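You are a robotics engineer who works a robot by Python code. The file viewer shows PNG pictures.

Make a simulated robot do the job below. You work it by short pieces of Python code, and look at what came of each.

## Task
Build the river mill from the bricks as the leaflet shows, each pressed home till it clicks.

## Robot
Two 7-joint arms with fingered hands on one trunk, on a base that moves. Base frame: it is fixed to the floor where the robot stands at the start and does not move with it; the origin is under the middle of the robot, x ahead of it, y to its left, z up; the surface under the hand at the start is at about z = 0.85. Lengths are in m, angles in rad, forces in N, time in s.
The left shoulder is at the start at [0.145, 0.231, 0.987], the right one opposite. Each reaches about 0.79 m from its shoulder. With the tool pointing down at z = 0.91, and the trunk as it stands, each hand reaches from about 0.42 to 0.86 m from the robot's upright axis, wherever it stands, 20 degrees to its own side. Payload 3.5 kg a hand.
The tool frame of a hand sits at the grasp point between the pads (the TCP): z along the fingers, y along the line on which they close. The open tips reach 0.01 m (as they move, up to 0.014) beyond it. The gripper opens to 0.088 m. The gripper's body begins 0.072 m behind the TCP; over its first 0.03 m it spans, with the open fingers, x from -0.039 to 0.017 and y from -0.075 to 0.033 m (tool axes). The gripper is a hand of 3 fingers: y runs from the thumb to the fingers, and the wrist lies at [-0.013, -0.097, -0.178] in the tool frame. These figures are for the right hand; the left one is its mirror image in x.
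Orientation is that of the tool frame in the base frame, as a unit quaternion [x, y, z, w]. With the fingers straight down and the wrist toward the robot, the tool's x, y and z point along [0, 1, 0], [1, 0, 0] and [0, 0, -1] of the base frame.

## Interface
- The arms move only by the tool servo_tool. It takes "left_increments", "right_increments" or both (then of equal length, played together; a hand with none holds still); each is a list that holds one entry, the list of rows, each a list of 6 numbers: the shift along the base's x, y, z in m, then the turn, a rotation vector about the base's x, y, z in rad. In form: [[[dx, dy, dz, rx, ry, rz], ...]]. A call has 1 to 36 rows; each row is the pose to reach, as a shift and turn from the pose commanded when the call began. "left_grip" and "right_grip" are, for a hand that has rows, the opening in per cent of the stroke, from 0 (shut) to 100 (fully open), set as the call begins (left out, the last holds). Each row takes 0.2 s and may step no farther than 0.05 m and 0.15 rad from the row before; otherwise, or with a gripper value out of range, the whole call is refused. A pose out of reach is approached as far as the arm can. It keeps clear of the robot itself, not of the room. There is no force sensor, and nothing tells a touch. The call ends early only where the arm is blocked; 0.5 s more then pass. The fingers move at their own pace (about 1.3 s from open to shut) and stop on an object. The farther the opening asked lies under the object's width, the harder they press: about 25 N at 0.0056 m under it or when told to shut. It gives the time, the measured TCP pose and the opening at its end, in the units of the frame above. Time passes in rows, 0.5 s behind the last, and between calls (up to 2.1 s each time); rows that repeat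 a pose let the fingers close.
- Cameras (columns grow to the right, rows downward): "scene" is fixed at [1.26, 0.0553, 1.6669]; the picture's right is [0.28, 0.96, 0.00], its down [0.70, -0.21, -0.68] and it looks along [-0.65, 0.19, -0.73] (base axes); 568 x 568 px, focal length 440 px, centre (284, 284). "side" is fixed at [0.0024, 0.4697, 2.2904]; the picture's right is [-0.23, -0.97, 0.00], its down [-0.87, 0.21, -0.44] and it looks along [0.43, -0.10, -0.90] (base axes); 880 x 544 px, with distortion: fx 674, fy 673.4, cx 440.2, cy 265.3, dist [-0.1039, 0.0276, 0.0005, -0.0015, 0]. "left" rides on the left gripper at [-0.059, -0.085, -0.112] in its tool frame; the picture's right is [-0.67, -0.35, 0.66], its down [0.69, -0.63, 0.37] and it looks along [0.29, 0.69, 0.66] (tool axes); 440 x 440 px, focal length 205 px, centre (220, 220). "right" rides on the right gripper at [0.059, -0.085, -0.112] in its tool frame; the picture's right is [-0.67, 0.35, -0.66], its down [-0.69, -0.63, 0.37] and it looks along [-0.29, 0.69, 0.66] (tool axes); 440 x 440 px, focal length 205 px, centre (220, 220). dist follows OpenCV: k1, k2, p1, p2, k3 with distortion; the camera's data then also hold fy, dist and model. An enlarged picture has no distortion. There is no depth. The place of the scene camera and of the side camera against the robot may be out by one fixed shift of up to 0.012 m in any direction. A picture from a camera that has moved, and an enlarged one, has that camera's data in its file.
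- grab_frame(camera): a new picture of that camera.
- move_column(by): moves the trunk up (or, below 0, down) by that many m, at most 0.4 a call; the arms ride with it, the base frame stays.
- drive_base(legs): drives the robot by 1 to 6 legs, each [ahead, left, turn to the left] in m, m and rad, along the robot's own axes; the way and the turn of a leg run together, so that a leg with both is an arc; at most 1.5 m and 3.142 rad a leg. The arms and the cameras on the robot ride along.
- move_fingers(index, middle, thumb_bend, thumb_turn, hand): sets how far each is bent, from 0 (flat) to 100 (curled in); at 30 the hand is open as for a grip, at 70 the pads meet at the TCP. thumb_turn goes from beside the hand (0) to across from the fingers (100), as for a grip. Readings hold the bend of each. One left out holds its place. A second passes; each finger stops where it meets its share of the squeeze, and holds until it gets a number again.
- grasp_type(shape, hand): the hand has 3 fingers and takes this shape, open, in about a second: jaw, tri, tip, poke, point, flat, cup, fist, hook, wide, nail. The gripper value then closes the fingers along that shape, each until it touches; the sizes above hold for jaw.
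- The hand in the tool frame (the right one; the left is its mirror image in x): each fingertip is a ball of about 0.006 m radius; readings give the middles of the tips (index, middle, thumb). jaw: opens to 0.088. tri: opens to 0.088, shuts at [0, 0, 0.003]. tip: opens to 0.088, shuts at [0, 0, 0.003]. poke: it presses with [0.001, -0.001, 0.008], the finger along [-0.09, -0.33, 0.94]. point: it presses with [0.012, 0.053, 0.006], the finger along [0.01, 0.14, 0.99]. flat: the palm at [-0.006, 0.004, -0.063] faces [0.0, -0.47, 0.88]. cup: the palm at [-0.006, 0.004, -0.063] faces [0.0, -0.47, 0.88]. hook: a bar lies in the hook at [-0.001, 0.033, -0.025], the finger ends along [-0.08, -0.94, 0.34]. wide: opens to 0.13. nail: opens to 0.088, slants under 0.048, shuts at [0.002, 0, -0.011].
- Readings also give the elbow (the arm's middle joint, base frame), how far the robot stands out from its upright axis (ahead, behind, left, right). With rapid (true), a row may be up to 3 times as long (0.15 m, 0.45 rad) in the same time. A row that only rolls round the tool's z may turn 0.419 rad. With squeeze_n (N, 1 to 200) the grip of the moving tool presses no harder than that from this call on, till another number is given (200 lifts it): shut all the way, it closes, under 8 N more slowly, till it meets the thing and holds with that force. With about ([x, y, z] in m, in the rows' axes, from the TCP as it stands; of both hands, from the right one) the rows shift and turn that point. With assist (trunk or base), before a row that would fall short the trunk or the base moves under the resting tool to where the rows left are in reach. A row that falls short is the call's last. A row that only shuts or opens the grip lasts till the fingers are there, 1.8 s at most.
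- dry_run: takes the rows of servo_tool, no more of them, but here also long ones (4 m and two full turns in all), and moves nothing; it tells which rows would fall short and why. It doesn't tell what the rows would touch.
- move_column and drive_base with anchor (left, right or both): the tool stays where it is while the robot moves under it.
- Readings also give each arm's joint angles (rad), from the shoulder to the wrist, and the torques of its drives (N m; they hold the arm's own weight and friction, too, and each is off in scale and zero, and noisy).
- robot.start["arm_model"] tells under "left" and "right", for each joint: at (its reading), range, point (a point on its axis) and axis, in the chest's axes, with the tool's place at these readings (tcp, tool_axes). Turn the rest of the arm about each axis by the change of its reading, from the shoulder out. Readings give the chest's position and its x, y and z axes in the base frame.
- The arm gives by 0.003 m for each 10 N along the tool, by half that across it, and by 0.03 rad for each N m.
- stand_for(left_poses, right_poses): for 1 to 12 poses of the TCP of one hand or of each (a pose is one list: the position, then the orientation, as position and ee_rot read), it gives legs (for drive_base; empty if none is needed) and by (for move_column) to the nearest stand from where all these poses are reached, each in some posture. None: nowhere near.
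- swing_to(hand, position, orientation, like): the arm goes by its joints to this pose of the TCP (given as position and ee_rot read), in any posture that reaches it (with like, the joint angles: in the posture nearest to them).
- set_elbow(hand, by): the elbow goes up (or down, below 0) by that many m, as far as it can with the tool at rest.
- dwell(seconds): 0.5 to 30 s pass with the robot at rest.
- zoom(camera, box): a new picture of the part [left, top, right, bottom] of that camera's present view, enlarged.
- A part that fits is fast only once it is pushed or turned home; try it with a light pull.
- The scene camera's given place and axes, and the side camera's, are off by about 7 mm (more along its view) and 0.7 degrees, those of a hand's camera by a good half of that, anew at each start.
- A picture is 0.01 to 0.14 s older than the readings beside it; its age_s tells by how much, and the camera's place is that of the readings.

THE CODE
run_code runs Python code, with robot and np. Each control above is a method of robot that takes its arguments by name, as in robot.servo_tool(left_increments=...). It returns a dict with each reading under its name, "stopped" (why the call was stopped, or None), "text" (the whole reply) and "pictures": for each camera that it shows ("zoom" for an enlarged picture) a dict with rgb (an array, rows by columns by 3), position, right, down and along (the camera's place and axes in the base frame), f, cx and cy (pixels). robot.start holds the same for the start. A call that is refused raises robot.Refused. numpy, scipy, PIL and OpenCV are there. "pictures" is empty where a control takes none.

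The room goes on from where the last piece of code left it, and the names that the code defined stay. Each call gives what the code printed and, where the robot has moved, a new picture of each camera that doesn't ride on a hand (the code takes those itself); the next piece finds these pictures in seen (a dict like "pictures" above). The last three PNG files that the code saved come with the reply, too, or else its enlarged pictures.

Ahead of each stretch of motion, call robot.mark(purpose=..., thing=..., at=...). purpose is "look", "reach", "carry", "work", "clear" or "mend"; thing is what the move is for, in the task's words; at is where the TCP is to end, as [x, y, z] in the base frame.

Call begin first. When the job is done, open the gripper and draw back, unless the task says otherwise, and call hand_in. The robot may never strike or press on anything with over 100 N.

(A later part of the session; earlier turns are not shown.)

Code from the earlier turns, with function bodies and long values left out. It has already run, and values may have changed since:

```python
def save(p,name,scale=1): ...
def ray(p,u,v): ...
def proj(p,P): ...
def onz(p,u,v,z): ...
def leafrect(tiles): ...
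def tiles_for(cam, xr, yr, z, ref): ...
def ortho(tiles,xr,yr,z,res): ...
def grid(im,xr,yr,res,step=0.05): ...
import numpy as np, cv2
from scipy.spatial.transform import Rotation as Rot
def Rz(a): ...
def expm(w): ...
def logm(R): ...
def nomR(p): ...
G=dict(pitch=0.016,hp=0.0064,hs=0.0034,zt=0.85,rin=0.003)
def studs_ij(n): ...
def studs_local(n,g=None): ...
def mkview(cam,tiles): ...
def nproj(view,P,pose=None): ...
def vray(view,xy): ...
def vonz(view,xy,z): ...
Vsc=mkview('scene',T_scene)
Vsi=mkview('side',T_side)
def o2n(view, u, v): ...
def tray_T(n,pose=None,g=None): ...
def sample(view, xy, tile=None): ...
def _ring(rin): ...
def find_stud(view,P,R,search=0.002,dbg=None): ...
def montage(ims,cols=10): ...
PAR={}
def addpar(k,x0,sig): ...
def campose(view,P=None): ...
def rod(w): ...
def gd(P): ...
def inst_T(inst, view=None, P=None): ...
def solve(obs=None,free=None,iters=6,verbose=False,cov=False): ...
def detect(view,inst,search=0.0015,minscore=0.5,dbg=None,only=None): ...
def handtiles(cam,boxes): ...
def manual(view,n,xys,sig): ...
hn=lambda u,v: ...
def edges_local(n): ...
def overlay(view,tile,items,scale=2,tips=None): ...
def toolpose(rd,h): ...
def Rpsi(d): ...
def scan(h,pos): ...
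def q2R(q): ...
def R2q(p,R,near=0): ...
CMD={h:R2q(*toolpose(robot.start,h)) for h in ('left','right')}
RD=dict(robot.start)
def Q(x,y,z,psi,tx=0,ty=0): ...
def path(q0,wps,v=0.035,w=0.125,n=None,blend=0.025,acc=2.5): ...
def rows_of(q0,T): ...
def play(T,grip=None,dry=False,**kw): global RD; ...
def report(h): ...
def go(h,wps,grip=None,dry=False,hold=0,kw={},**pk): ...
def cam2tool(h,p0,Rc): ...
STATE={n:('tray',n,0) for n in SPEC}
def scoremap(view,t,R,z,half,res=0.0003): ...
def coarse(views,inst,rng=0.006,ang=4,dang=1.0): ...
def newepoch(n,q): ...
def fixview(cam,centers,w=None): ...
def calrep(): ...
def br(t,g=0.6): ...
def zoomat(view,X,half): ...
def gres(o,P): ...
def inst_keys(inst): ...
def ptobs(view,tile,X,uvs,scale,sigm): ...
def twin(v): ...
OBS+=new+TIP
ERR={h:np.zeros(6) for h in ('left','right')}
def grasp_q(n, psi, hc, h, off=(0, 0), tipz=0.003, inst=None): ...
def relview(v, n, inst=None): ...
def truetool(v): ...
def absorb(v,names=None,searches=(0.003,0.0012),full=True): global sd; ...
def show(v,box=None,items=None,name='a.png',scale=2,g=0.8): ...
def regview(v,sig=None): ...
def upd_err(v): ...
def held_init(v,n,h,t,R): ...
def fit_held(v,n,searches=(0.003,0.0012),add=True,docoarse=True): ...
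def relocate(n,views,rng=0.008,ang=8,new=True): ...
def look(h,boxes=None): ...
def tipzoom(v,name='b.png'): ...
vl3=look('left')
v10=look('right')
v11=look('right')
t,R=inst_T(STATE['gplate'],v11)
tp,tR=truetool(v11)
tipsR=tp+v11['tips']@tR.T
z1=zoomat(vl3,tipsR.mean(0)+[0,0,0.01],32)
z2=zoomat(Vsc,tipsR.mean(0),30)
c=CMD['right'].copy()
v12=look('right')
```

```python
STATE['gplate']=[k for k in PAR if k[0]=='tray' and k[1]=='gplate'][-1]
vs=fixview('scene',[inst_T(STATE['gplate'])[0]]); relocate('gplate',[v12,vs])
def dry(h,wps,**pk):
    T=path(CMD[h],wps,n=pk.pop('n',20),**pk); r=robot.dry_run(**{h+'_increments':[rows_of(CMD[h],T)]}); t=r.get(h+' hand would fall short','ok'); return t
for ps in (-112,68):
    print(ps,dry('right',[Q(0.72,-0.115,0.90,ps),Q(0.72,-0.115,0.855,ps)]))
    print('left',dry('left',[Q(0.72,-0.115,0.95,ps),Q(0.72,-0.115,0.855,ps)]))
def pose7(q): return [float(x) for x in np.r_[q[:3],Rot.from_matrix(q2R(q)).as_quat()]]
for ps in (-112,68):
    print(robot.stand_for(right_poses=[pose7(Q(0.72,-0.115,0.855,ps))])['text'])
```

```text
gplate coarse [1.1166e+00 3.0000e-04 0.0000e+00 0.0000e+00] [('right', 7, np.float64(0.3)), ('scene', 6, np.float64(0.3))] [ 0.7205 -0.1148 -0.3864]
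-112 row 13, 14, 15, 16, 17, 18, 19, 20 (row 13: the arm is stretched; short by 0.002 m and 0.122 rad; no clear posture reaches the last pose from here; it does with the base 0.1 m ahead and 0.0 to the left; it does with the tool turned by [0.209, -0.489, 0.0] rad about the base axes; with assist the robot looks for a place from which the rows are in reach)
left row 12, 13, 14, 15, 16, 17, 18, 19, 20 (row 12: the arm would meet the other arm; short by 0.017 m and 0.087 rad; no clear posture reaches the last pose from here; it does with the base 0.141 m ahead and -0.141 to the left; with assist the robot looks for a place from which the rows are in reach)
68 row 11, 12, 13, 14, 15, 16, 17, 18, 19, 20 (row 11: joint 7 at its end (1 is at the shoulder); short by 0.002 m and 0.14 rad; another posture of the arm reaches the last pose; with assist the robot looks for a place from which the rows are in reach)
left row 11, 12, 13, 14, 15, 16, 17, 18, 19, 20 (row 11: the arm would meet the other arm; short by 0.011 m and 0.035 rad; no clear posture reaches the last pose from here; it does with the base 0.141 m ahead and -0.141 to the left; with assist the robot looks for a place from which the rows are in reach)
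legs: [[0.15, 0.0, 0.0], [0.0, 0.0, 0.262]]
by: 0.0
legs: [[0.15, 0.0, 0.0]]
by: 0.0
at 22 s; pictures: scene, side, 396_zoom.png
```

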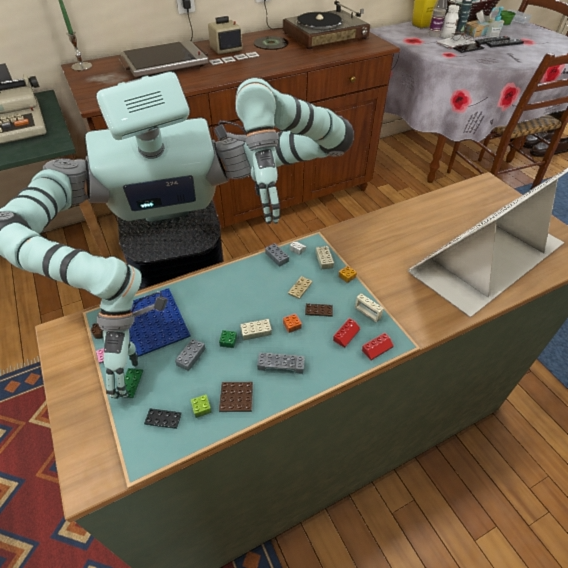

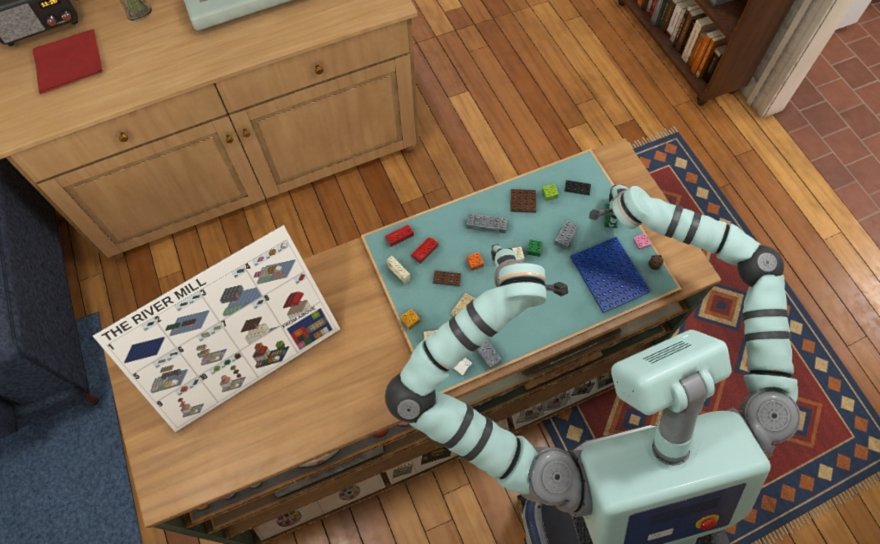

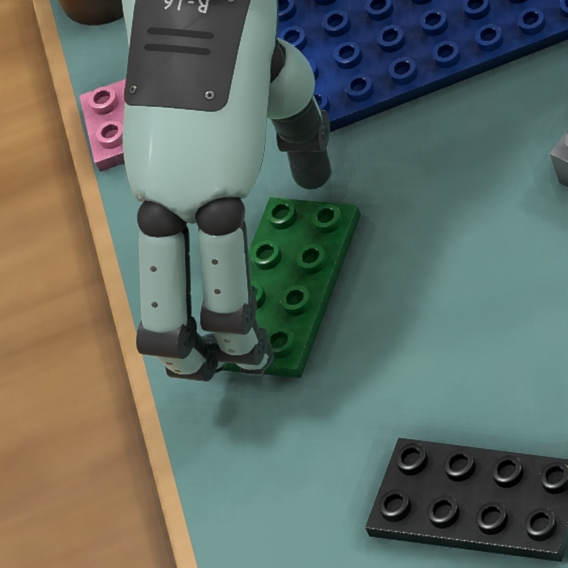

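```python
ERR['right']=np.array([-2.1,-1.2,-0.8,-0.5,-0.5,-1.9])*1e-3
gq=grasp_q('gplate',-22,0.0057,'right'); gq[3:5]=0.009*np.array([np.sin(gq[5]),-np.cos(gq[5])]); c=gq-ERR['right']
robot.mark(purpose='mend',thing='green 2x4 plate',at=gq[:3].tolist())
T=path(CMD['right'],[c],n=5)
r=play({'right':T},{'right':79}); print(RD['right_joint torques'])
r=go('right',[CMD['right']],grip=69.5,n=1,hold=1,kw=dict(squeeze_n=1)); print(RD['right_joint torques'])
v13=look('right'); absorb(v13,[n for n in STATE if n!='gplate'],full=False); print('err',((R2q(*truetool(v13))-CMD['right'])*1e3).round(1))
kk=STATE['gplate']; t,R=relview(v13,'gplate'); print(t); held_init(v13,'gplate','right',t,R); o=fit_held(v13,'gplate')
tipzoom(v13)
```

```text
right t 23.7 pos [ 0.7218 -0.116   0.8664] psi -22.0 err mm [-1.2 -3.3 -0.9] mrad [-3. -1.  0.] gap 0.0695 tips [[5.2, 41.3, 3.2], [-8.6, 41.6, 2.6], [-0.1, -41.7, 1.2]]
[13.63, 1.74, 5.32, -1.76, 0.01, 0.18, 0.14]
right t 24.6 pos [ 0.7217 -0.1161  0.8663] psi -22.0 err mm [-1.3 -3.4 -1. ] mrad [-3.  2.  0.] gap 0.0626 tips [[4.6, 37.9, 3.5], [-8.5, 38.5, 2.7], [0.3, -38.3, 1.8]]
[13.47, 1.83, 5.14, -1.71, -0.1, 0.12, 0.11]
[('base', 6, 0.3), ('gray1', 1, 0.3), ('pink', 4, 0.3), ('big', 1, 0.8), ('black', 8, 0.4), ('lime', 4, 0.3)] dv [ 0.8  0.2  1.3  1.1 -1.6  0.3]
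err [-2.  -1.8 -0.9 -1.9  2.7 -0.6]
[-0.00050681 -0.00036356  0.00859659]
gplate in hand: n 7 res [0.1 0.5 0.2 0.3 0.2 0.3 0.3] t [-0.49 -0.05  8.48] rot deg [ 0.11 -0.17  0.05] sd [0.25 0.36 0.43] [0.28 0.33 0.13]
at 25 s; pictures: scene, side, b.png
```

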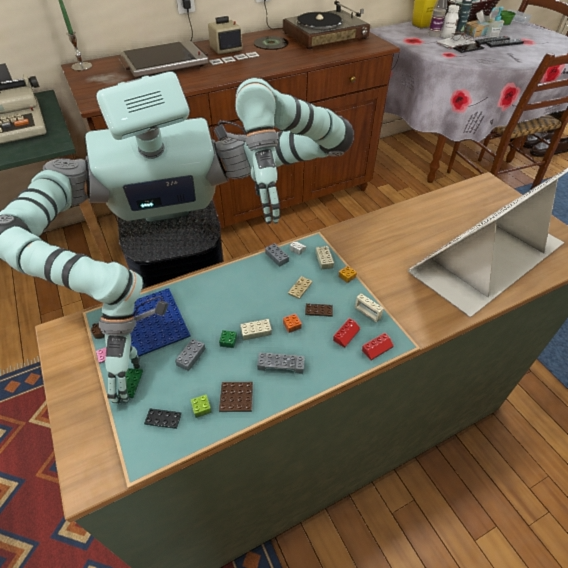

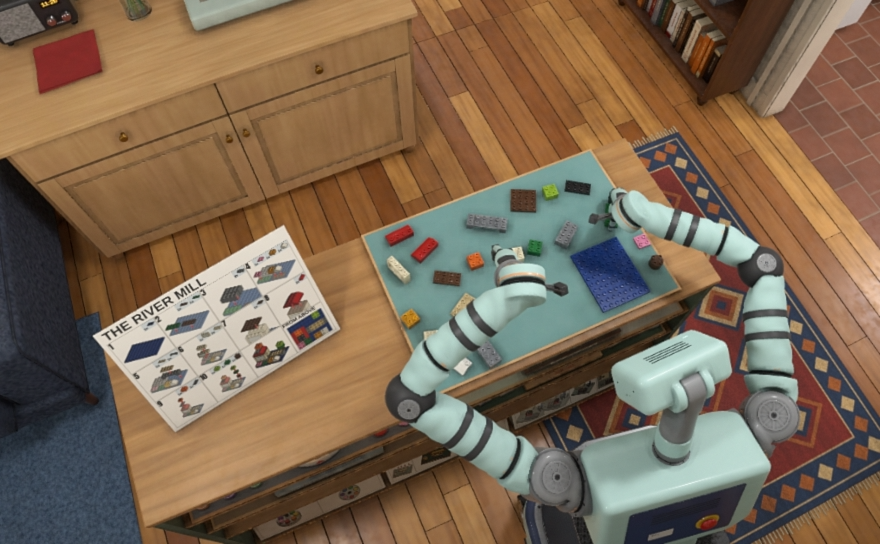

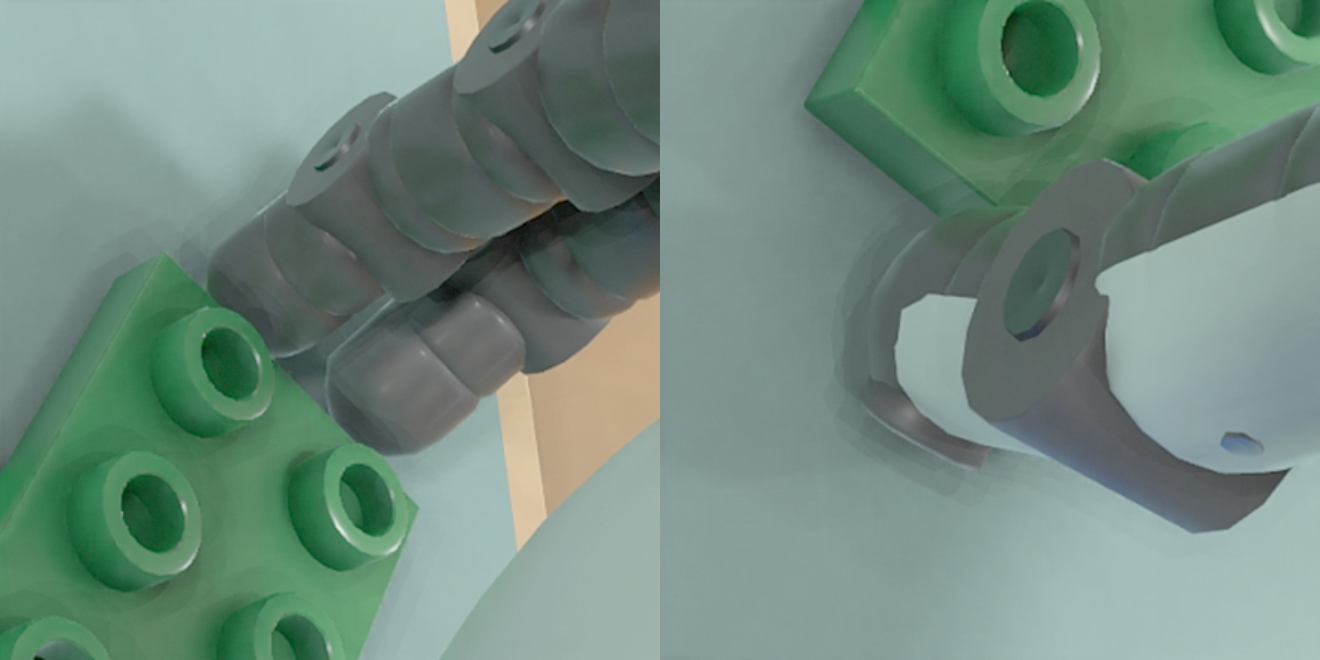

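```python
c=CMD['right'].copy()
robot.mark(purpose='carry',thing='green 2x4 plate',at=(c[:3]+ERR['right'][:3]+[0,0,0.015]).tolist())
r=play({'right':np.array([c+[0,0,z,0,0,0] for z in (0.003,0.008,0.013,0.015)])}); print(RD['right_joint torques'],RD['right_bend'])
v14=look('right'); absorb(v14,[n for n in STATE if n!='gplate'],full=False); print('err',((R2q(*truetool(v14))-CMD['right'])*1e3).round(1))
tipzoom(v14); show(v14);
```

```text
right t 25.8 pos [ 0.7224 -0.114   0.8811] psi -22.0 err mm [-0.6 -1.3 -1.2] mrad [-3.  2.  0.] gap 0.0592 tips [[4.4, 36.2, 3.1], [-9.1, 36.7, 2.6], [0.0, -36.5, 1.2]]
[15.14, 3.03, 6.1, -1.81, -0.35, -0.05, 0.15] [43.0, 42.0, 44.0, 99.0]
[('base', 7, 0.6), ('gray1', 1, 0.3), ('pink', 4, 0.4), ('big', 1, 0.8), ('black', 8, 0.3), ('lime', 4, 0.2)] dv [-1.1  0.5  0.4 -0.7 -1.3 -0.5]
err [-1.9 -1.3 -1.8 -0.8  4.1 -0.8]
at 26 s; pictures: scene, side, b.png, a.png
```

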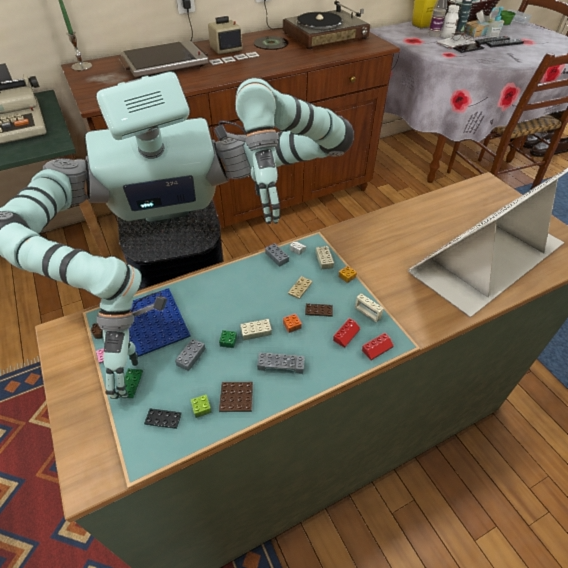

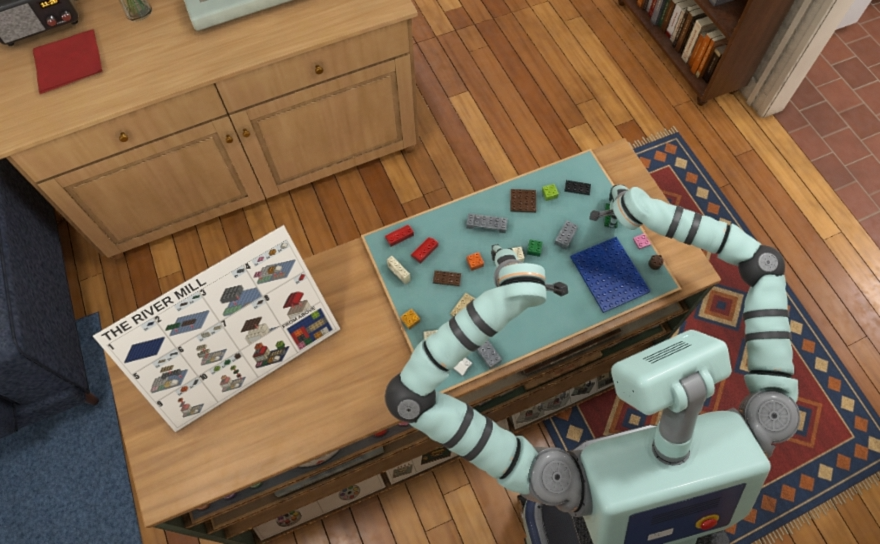

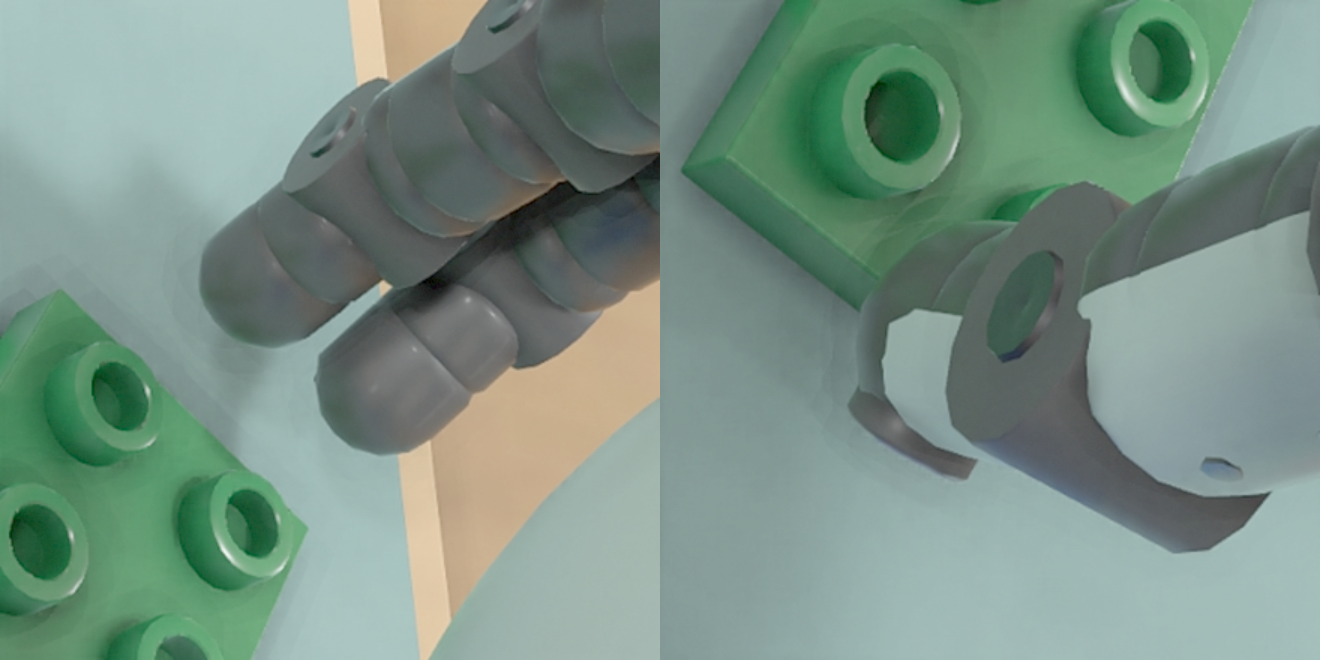

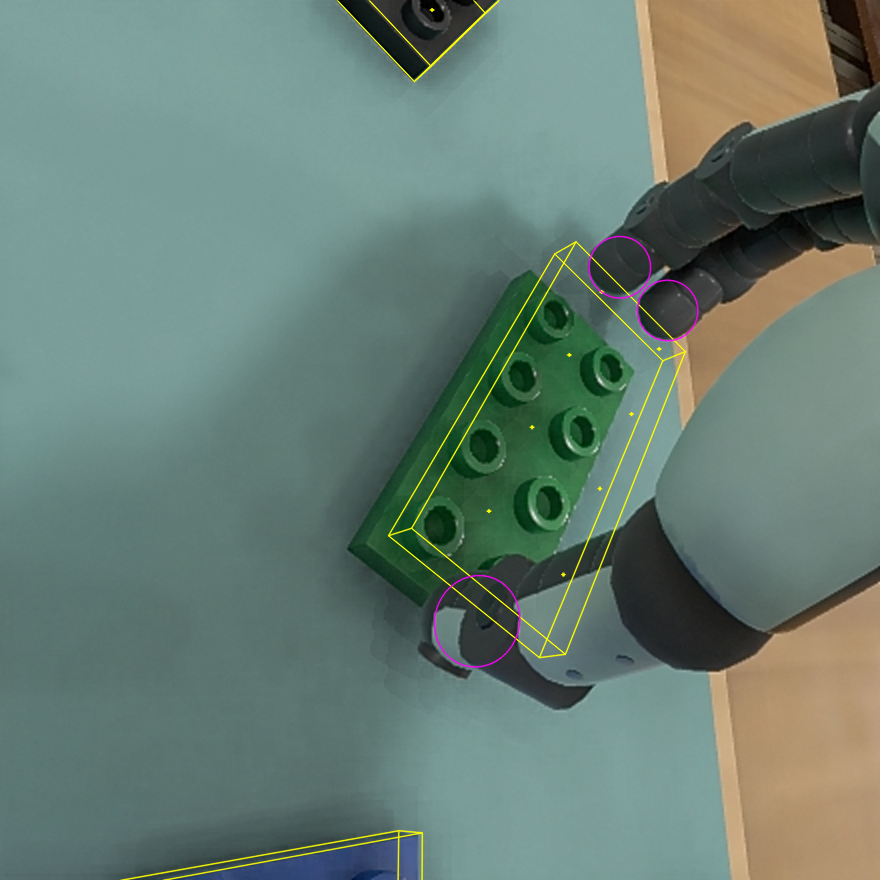

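```python
STATE['gplate']=kk
AM=robot.start['arm_model']
def fk(h,q,chest=None):
    m=AM[h]; R=np.eye(3); t=np.zeros(3); pts=[]; axs=[]
    for i in range(7):
        a=R@np.array(m['axis'][i]); p=R@np.array(m['point'][i])+t; a=a/np.linalg.norm(a); pts.append(p); axs.append(a)
        Ri=rod(a*(q[i]-m['at'][i])); R=Ri@R; t=Ri@(t-p)+p
    cp,cR=chest or (np.array(RD['chest position']),np.array(RD['chest axes']).T)
    return cp+cR@(R@np.array(m['tcp'])+t),cR@R@np.array(m['tool_axes']).T,np.array(pts)@cR.T+cp,np.array(axs)@cR.T
p,R,pts,axs=fk('right',RD['right_joint angles']); print(p,RD['right_position'],pts.round(3),RD['right_elbow'])
def ik(h,qq,q0,chest=None,it=60):
    q=np.array(q0,float); lo,hi=np.array(AM[h]['range']).T; P=qq[:3]; Rt=q2R(qq)
    for k in range(it):
        p,R,pts,axs=fk(h,q,chest); u,s,vt=np.linalg.svd(Rt@R.T); e=np.r_[P-p,0.3*logm(u@vt)]
        if np.linalg.norm(e)<3e-4: return q,pts
        J=np.vstack([np.cross(axs,p-pts).T,0.3*axs.T]); free=np.ones(7)
        for _ in range(2):
            Jf=J*free; dq=Jf.T@np.linalg.solve(Jf@Jf.T+2e-4*np.eye(6),e); free=free*~(((q<=lo+0.031)&(dq<0))|((q>=hi-0.031)&(dq>0)))
        q=np.clip(q+dq*min(1,0.4/np.abs(dq).max()),lo+0.03,hi-0.03)
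    return None,None
rng=np.random.default_rng(0)
def sols(h,qq,N=60,chest=None):
    lo,hi=np.array(AM[h]['range']).T; out=[]
    for k in range(N):
        q,pts=ik(h,qq,rng.uniform(lo,hi),chest)
        if q is not None and pts[3,2]>0.98: out.append((min((q-lo).min(),(hi-q).min()),q,pts[3]))
    return sorted(out,key=lambda o:-o[0])
for qq in (Q(0.72,-0.115,0.86,68),Q(0.535,-0.115,0.87,101),Q(0.64,-0.167,0.86,9)):
    print(qq[:3],np.degrees(qq[5]))
    for m,q,e in sols('right',qq)[:8]: print(round(m,2),q.round(2),e.round(2))
```

```text
[ 0.71843091 -0.12772614  0.88331235] [0.7224, -0.114, 0.8811] [[ 0.118 -0.173  0.968]
 [ 0.145 -0.232  0.988]
 [ 0.226 -0.265  1.011]
 [ 0.426 -0.315  1.061]
 [ 0.504 -0.259  1.066]
 [ 0.622 -0.104  1.06 ]
 [ 0.653 -0.117  1.017]] [0.4275, -0.312, 1.0596]
[ 0.72  -0.115  0.86 ] 68.0
code39:20: RuntimeWarning: divide by zero encountered in scalar divide
  q=np.clip(q+dq*min(1,0.4/np.abs(dq).max()),lo+0.03,hi-0.03)
0.87 [ 2.02  0.83 -1.56  0.9  -1.19  1.25  1.97] [ 0.43 -0.32  1.04]
0.87 [ 1.92  0.82 -1.29  0.9  -1.46  1.36  2.  ] [ 0.43 -0.32  1.01]
0.15 [ 2.06  0.83 -1.64  0.9   2.72 -1.22 -0.52] [ 0.43 -0.32  1.05]
0.11 [2.35 0.11 2.46 0.89 1.13 1.68 0.99] [ 0.42 -0.14  1.07]
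0.1 [ 2.34  0.69 -2.42  0.89 -2.76 -1.09 -0.92] [ 0.42 -0.27  1.1 ]
0.06 [ 2.36  0.67 -2.5   0.89 -0.12  1.1   1.58] [ 0.42 -0.26  1.11]
0.05 [ 2.33  0.71 -2.39  0.89 -2.81 -1.09 -0.9 ] [ 0.42 -0.27  1.1 ]
0.05 [2.37 0.14 2.52 0.89 1.1  1.65 1.  ] [ 0.42 -0.14  1.08]
[ 0.535 -0.115  0.87 ] 101.0
0.79 [ 2.04  1.22 -1.51  1.72 -1.14  1.28  1.79] [ 0.37 -0.42  1.07]
0.67 [ 2.3   1.2  -1.88  1.72 -0.86  1.14  1.66] [ 0.36 -0.4   1.11]
0.63 [ 2.34  1.19 -1.93  1.72 -0.82  1.12  1.64] [ 0.36 -0.4   1.12]
0.52 [ 2.42  1.17 -2.05  1.72 -0.72  1.08  1.58] [ 0.36 -0.39  1.13]
0.3 [ 2.56  1.1  -2.27  1.71 -0.51  1.03  1.44] [ 0.36 -0.37  1.16]
0.14 [ 2.65 -0.21  2.43  1.71 -0.73 -2.32 -1.66] [ 0.34 -0.04  1.11]
0.12 [ 2.08  1.23 -1.57  1.72  2.74 -1.25 -0.68] [ 0.37 -0.42  1.07]
0.11 [ 2.1   1.23 -1.59  1.72  2.75 -1.24 -0.69] [ 0.37 -0.41  1.08]
[ 0.64  -0.167  0.86 ] 9.0
0.7 [ 2.18  1.23 -1.72  1.82  1.63 -1.12  1.36] [ 0.37 -0.41  1.09]
0.7 [ 2.01  1.23 -1.48  1.82  1.62 -1.27  1.37] [ 0.37 -0.42  1.06]
0.63 [ 2.22  1.22 -1.77  1.82 -2.1   1.09 -2.38] [ 0.36 -0.41  1.1 ]
0.6 [ 2.36  1.19 -1.96  1.81  1.64 -0.97  1.35] [ 0.36 -0.4   1.12]
0.33 [ 1.69  1.16 -1.04  1.81 -2.45  1.54 -2.67] [ 0.38 -0.42  1.  ]
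0.11 [ 2.67 -0.29  2.43  1.8  -0.97 -1.16 -0.89] [ 0.33 -0.02  1.1 ]
0.09 [ 2.69 -0.27  2.48  1.8   1.54  1.12  1.63] [ 0.33 -0.02  1.11]
0.05 [ 2.61 -0.35  2.34  1.8   1.56  1.25  1.62] [ 0.33 -0.01  1.08]
at 26 s; pictures: none, as the robot has not moved
```

```python
print(dry('right',[Q(0.727,-0.104,0.868,-22),Q(0.727,-0.104,0.868,28)]))
print(dry('right',[Q(0.727,-0.104,0.88,-62),Q(0.727,-0.104,0.848,-62),Q(0.727,-0.104,0.848,-68)]))
gq=grasp_q('gplate',-22,0.0062,'right'); c=gq-ERR['right']; c2=Q(0.725,-0.103,gq[2],27)-ERR['right']
robot.mark(purpose='mend',thing='green 2x4 plate',at=(c2[:3]+ERR['right'][:3]).tolist())
r=play({'right':path(CMD['right'],[c],n=4)},{'right':79})
T=path(c,[c2],w=0.11); T=np.vstack([[c],T])
r=play({'right':T},{'right':71})
v15=look('right'); absorb(v15,[n for n in STATE if n!='gplate'],full=False); print('err',(upd_err(v15)*1e3).round(1))
newepoch('gplate',[0.725,-0.103,np.radians(27)]); vs=fixview('scene',[[0.725,-0.103,0.86]]); relocate('gplate',[v15,vs],new=False); sd=solve(OBS); calrep(); show(v15);
```

```text
ok
ok
right t 26.9 pos [ 0.7228 -0.1153  0.8668] psi -22.0 err mm [-0.2 -2.6 -1. ] mrad [-8. -8.  0.] gap 0.0684 tips [[5.7, 40.8, 2.9], [-9.2, 40.2, 2.9], [0.5, -42.6, 1.7]]
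right t 29.8 pos [ 0.7268 -0.1034  0.867 ] psi 26.9 err mm [-0.3 -1.6 -0.8] mrad [-3. -4. -3.] gap 0.0615 tips [[4.7, 36.7, 3.0], [-9.1, 37.5, 2.5], [0.1, -38.3, 1.8]]
[('base', 9, 0.4), ('gray1', 8, 0.3), ('big', 10, 0.4), ('black', 2, 1.1), ('lime', 4, 0.5)] dv [ 0.2  1.  -0.4  0.2  0.6 -0.2]
err [-1.5 -0.5 -1.2 -1.2 -4.3 -2.5]
gplate coarse [ 0.2421  0.0027 -0.0072 -0.1222] [('right', 1, np.float64(0.2)), ('scene', 1, np.float64(0.1))] [ 0.7302 -0.1094  0.467 ]
scene [-3.5  3.4 13.   1.3  1.4  1.2] [0.8 0.4 1.  0.1 0.8 0.9]
side [  2.2  10.8   0.4   6.4 -12.7  -0.6] [1.1 0.6 1.7 0.2 0.6 1.1]
left [-4.7 -1.3 -4.7  3.4  2.9  3.7] [0.3 0.3 0.6 1.3 1.2 1.4]
right [-0.6 -3.1 -8.4 -1.9 -4.3  3.2] [0.3 0.3 0.4 0.9 0.7 0.9]
[ 15.979   6.41    3.4   857.855] [0.018 0.01  0.2   0.456]
at 30 s; pictures: scene, side, a.png
```

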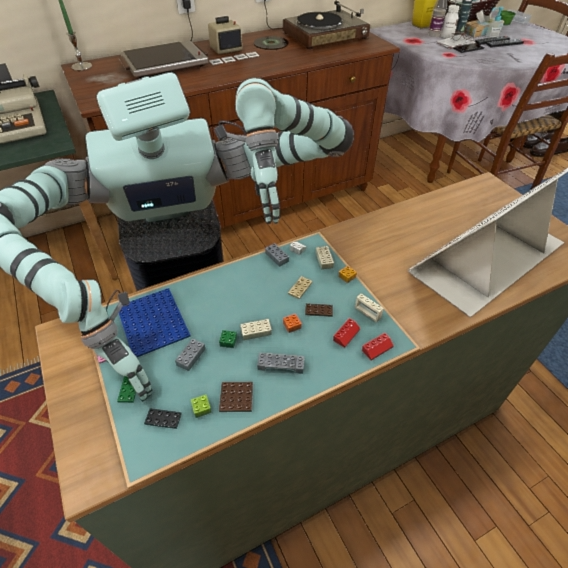

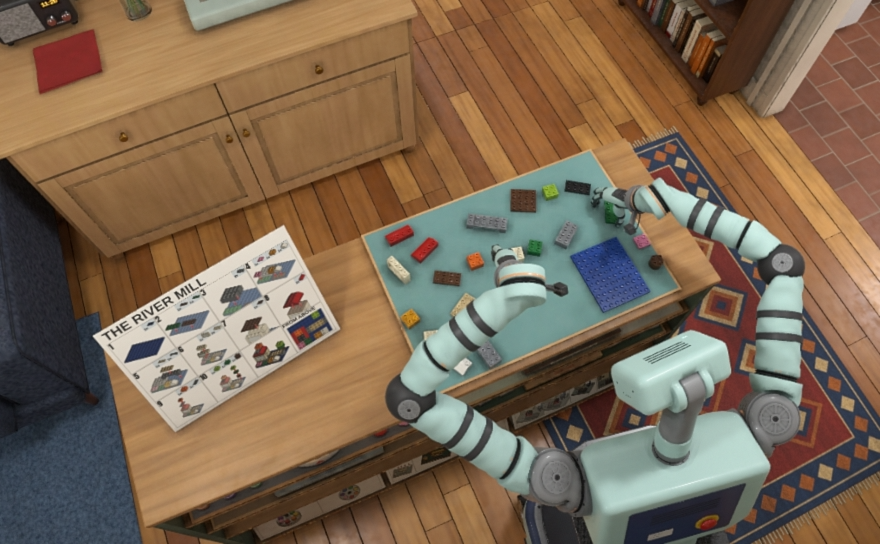

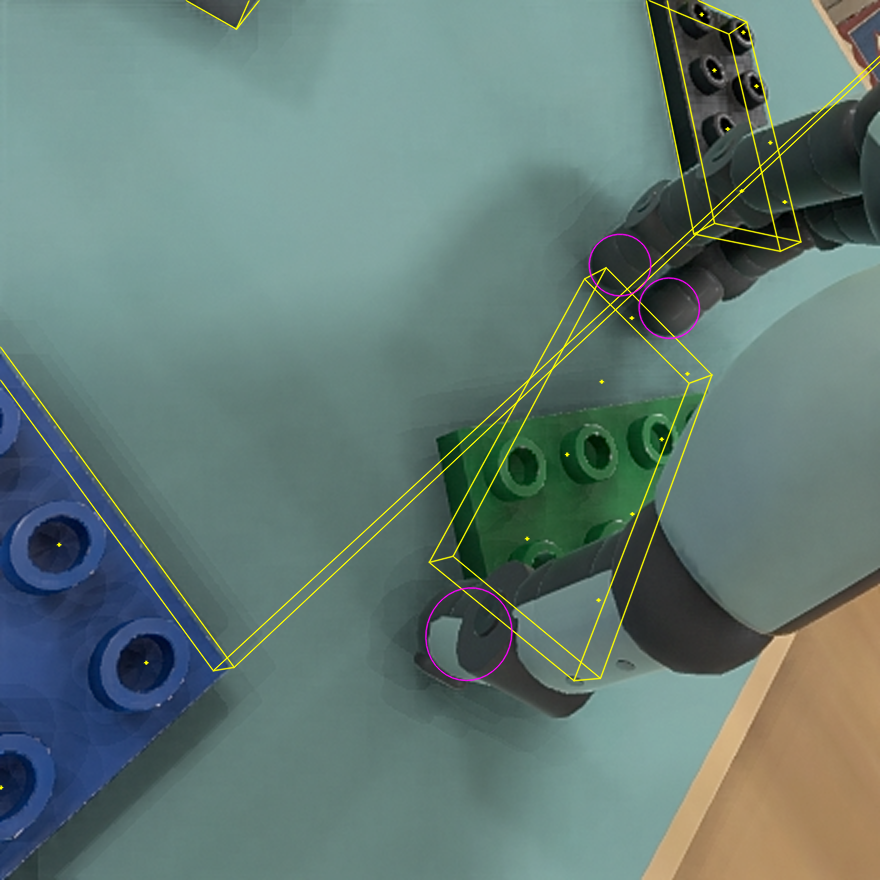

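```python
bad=STATE['gplate']; OBS[:]=[o for o in OBS if o['inst']!=bad]
PAR[bad][:]=[0.722,-0.122,np.radians(-20)]
vi=fixview('side',[[0.725,-0.12,0.86]])
relocate('gplate',[v15,vs,vi],0.014,16,new=False); print(np.degrees(PAR[bad][2]))
t,R=relview(v15,'gplate'); print((t*1e3).round(1))
for c_ in [(-32,-16),(-32,16),(32,16),(32,-16)]: print(c_,((t+R@[c_[0]/1e3,c_[1]/1e3,0])*1e3).round(1))
tp,tR=truetool(v15); tipsR=tp+v15['tips']@tR.T
save(overlay(Vsc,br(zoomat(Vsc,tipsR.mean(0),40)),[bad],1.6,tipsR),'a.png')
save(overlay(Vsi,br(zoomat(Vsi,tipsR.mean(0),45)),[bad],1.2,tipsR),'b.png')
```

```text
gplate coarse [1.1545 0.0072 0.0063 0.0524] [('right', 3, np.float64(0.2)), ('scene', 5, np.float64(0.3)), ('side', 4, np.float64(0.9))] [ 0.731  -0.1184 -0.2949]
-16.897960103120035
[-16.6  -2.4   8.7]
(-32, -16) [ -5.9 -36.6   8.6]
(-32, 16) [ 17.1 -14.4   8.6]
(32, 16) [-27.2  31.7   8.9]
(32, -16) [-50.3   9.6   8.9]
at 30 s; pictures: a.png, b.png
```

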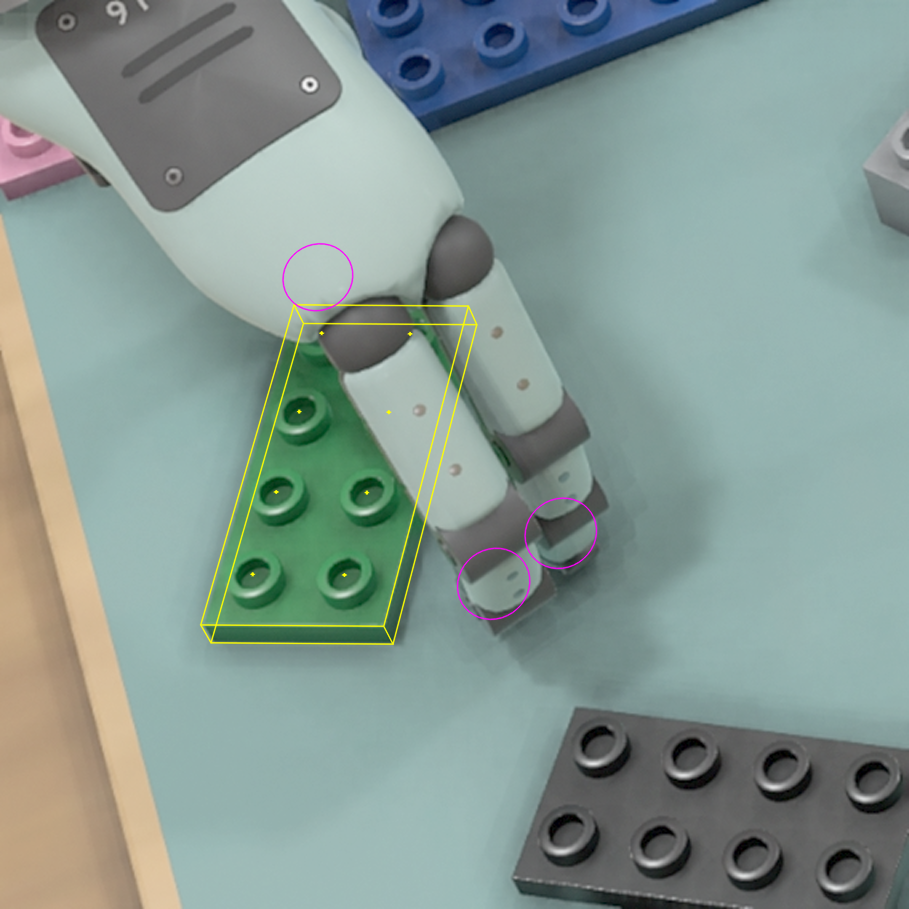

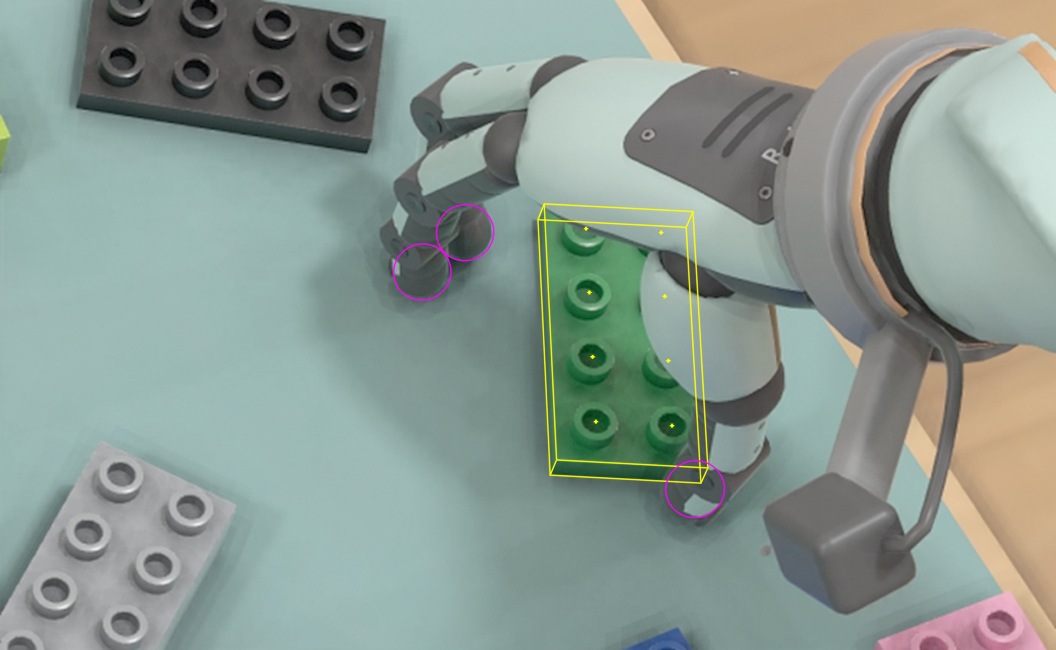

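```python
q=PAR[STATE['gplate']]; ERR['right']=np.array([-1.5,-0.5,-1.0,-1.2,-4,-2.5])*1e-3
top=Q(q[0],q[1],G['zt']+0.028,32)-ERR['right']
print(dry('right',[top,top+[0,0,-0.035,0,0,0]]))
robot.mark(purpose='mend',thing='green 2x4 plate',at=[float(q[0]),float(q[1]),0.867])
r=go('right',[CMD['right']+[0,0,0.016,0,0,0],top],v=0.012,blend=0.006)
def shape(h,s):
    r=robot.grasp_type(shape=s,hand=h); RD.update({k:v for k,v in r.items() if k!='pictures'}); report(h); return r
shape('right','tip')
c=Q(q[0],q[1],G['zt']+0.0092,32)-ERR['right']
r=go('right',[c],grip=72,n=4); print(RD['right_joint torques'])
v16=look('right'); absorb(v16,full=False); print('err',((R2q(*truetool(v16))-CMD['right'])*1e3).round(1))
tp,tR=truetool(v16); tipsR=tp+v16['tips']@tR.T
save(overlay(Vsi,br(zoomat(Vsi,tipsR.mean(0),45)),[STATE['gplate']],1.2,tipsR),'b.png'); show(v16,items=[STATE['gplate']]);
```

```text
row 3, 4, 5, 6, 7, 8, 9, 10, 11, 12, 13, 14, 15, 16, 17, 18, 19, 20 (row 3: joint 7 at its end (1 is at the shoulder); short by 0.005 m and 0.017 rad; another posture of the arm reaches the last pose; with assist the robot looks for a place from which the rows are in reach)
!!! None t: 30.8
left_position: [0.5178, 0.228, 1.0865]
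left_ee_rot: [0.706, 0.708, 0.002, 0.0]
left_finger_gap: 0.0875
left_shape: jaw
left_bend: [30.0, 30.0, 30.0, 97.0]
left_fingertips: [[-0.0047, 0.0484, 0.0017], [0.0093, 0.05, 0.0035], [0.0005, -0.0497, 0.0013]]
left_joint angles: [2.213, 1.401, -0.922, 1.901, 2.414, -2.265, 1.826]
left_joint torques: [8.4, 0.91, 6.04, -1.93, -0.39, -0.07, 0.16]
left_elbow: [0.3185, 0.4436, 1.1158]
right_position: [0.7251, -0.104, 0.8733]
right_ee_rot: [0.524, 0.852, -0.001, 0.002]
right_finger_gap: 0.0614
right_shape: jaw
right_bend: [42.0, 41.0, 43.0, 99.0]
right_fingertips: [[0.0047, 0.0367, 0.003], [-0.0089, 0.037, 0.004], [0.0001, -0.0383, 0.0018]]
right_joint angles: [2.222, 0.948, -1.81, 1.297, -1.56, 0.883, -3.025]
right_joint torques: [15.15, 1.44, 5.67, -2.75, -0.16, -0.16, 0.2]
right_elbow: [0.4066, -0.3387, 1.0941]
right hand out of reach, approached as far as the arm can: row 3 (row 3: joint 7 at its end (1 is at the shoulder); short by 0.008 m and 0.017 rad)
right joints allow a turn about the tool's z of: [1.745, 0.0]
trunk travel left (down, up): [-0.075, 0.38]
robot x, y, heading: [0.0014, 0.0013, -0.001]
stands out: [0.787, 0.244, 0.531, 0.402]
chest position: [0.0864, 0.0135, 0.9829]
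chest axes: [[0.9288, -0.005, -0.3706], [0.0, 0.9999, -0.0135], [0.3706, 0.0126, 0.9287]]
Traceback (most recent call last):
  File "code42", line 6, in <module>
    r=go('right',[CMD['right']+[0,0,0.016,0,0,0],top],v=0.012,blend=0.006)
  File "code15", line 54, in go
    return play({h:T},None if grip is None else {h:grip},dry,**kw)
  File "code15", line 45, in play
    if r['stopped'] or 'short' in r['text'] or 'block' in r['text']: print('!!!',r['stopped'],r['text']); raise RuntimeError('stopped')
                                                                                                          ^^^^^^^^^^^^^^^^^^^^^^^^^^^^^
RuntimeError: stopped
at 31 s; pictures: scene, side
```

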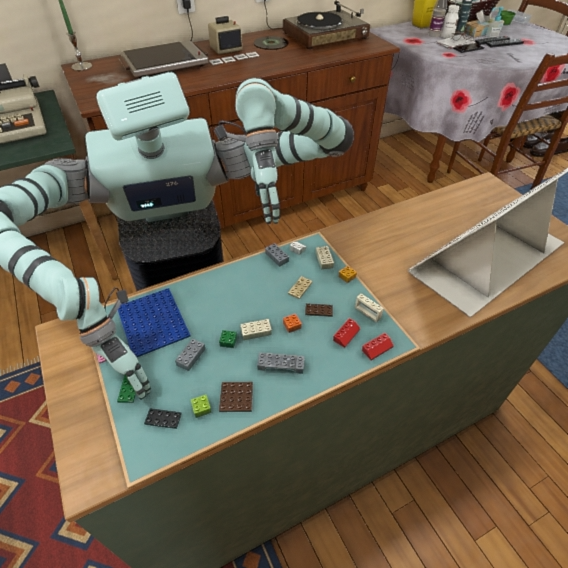

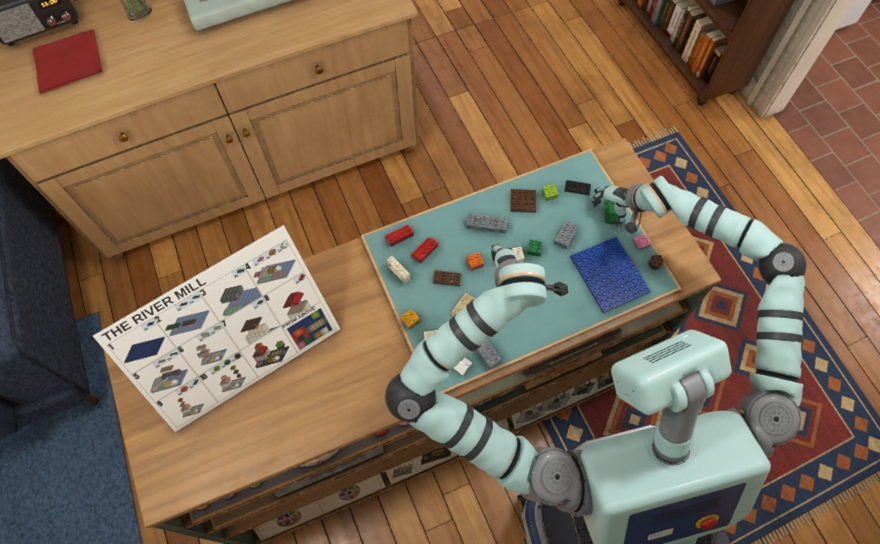

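```python
def resync(h):
    r=robot.dry_run(**{h+'_increments':[[[0,0,0,0,0,0]]]}); k=[k for k in r if 'fingertips' in k][0]
    m=R2q(*toolpose(RD,h),near=CMD[h][5]); tips=np.array(r[k]); loc=np.array(RD[h+'_fingertips'])
    p=(tips-loc@q2R(m).T).mean(0); print('cmd from dry run',p.round(4),'measured',m.round(4),r['text'][:80]); return np.r_[p,m[3:]]
CMD['right']=resync('right')
_play=play
def play(T,grip=None,dry=False,check=True,**kw):
    if check and not dry and max(np.abs(t[-1]-CMD[h]).max() for h,t in T.items())>0.012:
        N=max(len(t) for t in T.values()); idx=np.unique(np.linspace(0,N-1,min(N,36)).round().astype(int))
        r=robot.dry_run(**{h+'_increments':[rows_of(CMD[h],t[np.minimum(idx,len(t)-1)])] for h,t in T.items()})
        bad=[(k,v) for k,v in r.items() if 'short' in k]
        if bad: raise RuntimeError('dry run: '+str(bad))
    return _play(T,grip,dry,**kw)
for ps in (20,23,26):
    top=Q(q[0],q[1],G['zt']+0.026,ps); print(ps,dry('right',[CMD['right']+[0,0,0.008,0,0,-0.05],top,top+[0,0,-0.035,0,0,0]]))
```

```text
cmd from dry run [ 0.7255 -0.1038  0.8749] measured [ 0.7251 -0.104   0.8733 -0.0038 -0.0024  0.468 ] every row is in reach
right fingertips at the last pose, as now bent (base frame
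20 ok
23 ok
26 row 12, 13, 14, 15 (row 12: joint 7 at its end (1 is at the shoulder); short by 0.004 m and 0.017 rad; another posture of the arm reaches the last pose; with assist the robot looks for a place from which the rows are in reach)
at 31 s; pictures: scene, side
```

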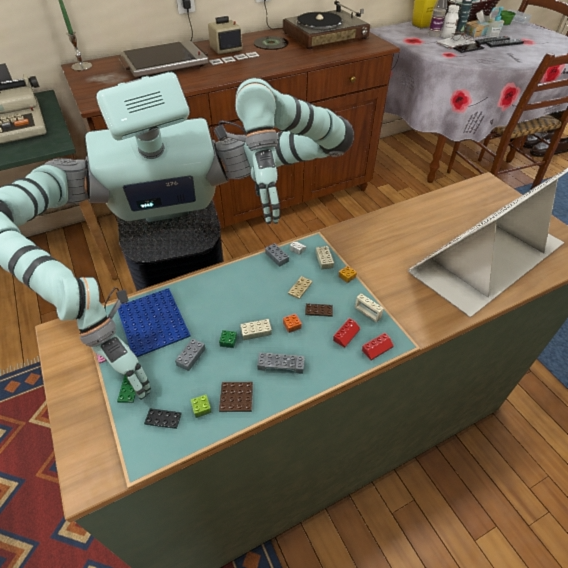

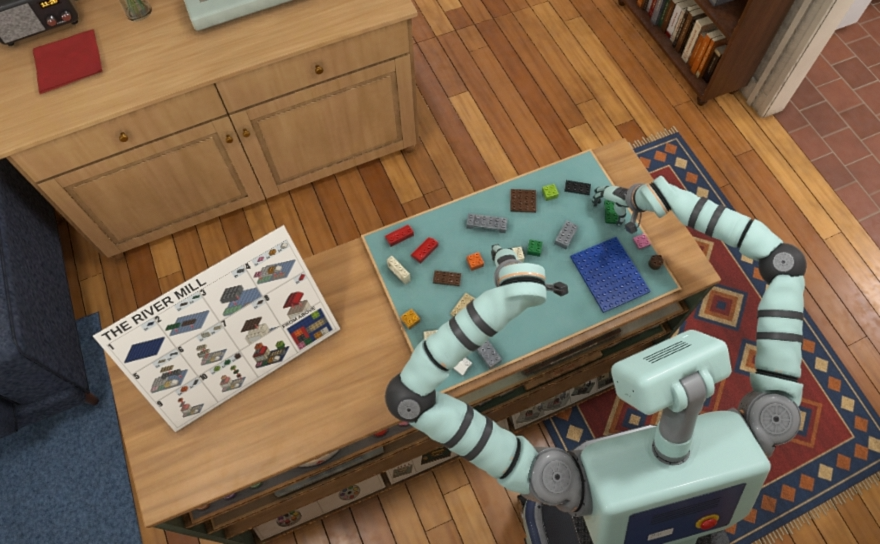

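```python
ERR['right']=np.array([-0.3,0,-1.0,0,0,0])*1e-3
top=Q(q[0],q[1],G['zt']+0.024,23)-ERR['right']
r=go('right',[CMD['right']+[0,0,0.008,0,0,-0.05],top],v=0.012,blend=0.006)
def shape(h,s):
    r=robot.grasp_type(shape=s,hand=h); RD.update({k:v for k,v in r.items() if k!='pictures'}); report(h); return r
shape('right','tip')
c=Q(q[0],q[1],G['zt']+0.0095,23)-ERR['right']
r=go('right',[c],grip=82,n=3); print(RD['right_joint torques'])
v16=look('right'); absorb(v16,full=False); print('err',((R2q(*truetool(v16))-CMD['right'])*1e3).round(1))
tp,tR=truetool(v16); tipsR=tp+v16['tips']@tR.T
save(overlay(Vsi,br(zoomat(Vsi,tipsR.mean(0),45)),[STATE['gplate']],1.2,tipsR),'b.png'); show(v16,items=[STATE['gplate']]);
```

```text
right t 32.3 pos [ 0.7314 -0.1191  0.883 ] psi 23.0 err mm [ 0.1 -0.7  0.1] mrad [3. 1. 0.] gap 0.0614 tips [[4.7, 36.7, 3.0], [-8.9, 37.0, 4.0], [0.1, -38.3, 1.8]]
right t 33.2 pos [ 0.7314 -0.1191  0.8829] psi 23.0 err mm [ 0.1 -0.7  0. ] mrad [3. 1. 0.] gap 0.0851 tips [[0.0, 47.9, 2.3], [-7.8, -2.8, -38.5], [0.2, -49.8, 1.6]]
right t 34.2 pos [ 0.7322 -0.1193  0.8684] psi 23.0 err mm [ 0.9 -0.9  0. ] mrad [3. 1. 0.] gap 0.0701 tips [[-0.8, 41.9, 3.1], [-7.6, -2.2, -40.2], [0.4, -43.2, 2.3]]
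[14.52, 1.44, 5.8, -3.2, -0.11, -0.09, 0.14]
[('base', 6, 0.7), ('gplate', 7, 0.8), ('gray1', 8, 0.5), ('big', 10, 0.3), ('black', 8, 0.5), ('lime', 4, 0.8)] dv [ 0.2  0.4  0.   1.9  0.8 -0. ]
err [-0.4  0.  -1.6  2.8  1.   0.4]
at 34 s; pictures: scene, side, b.png, a.png
```

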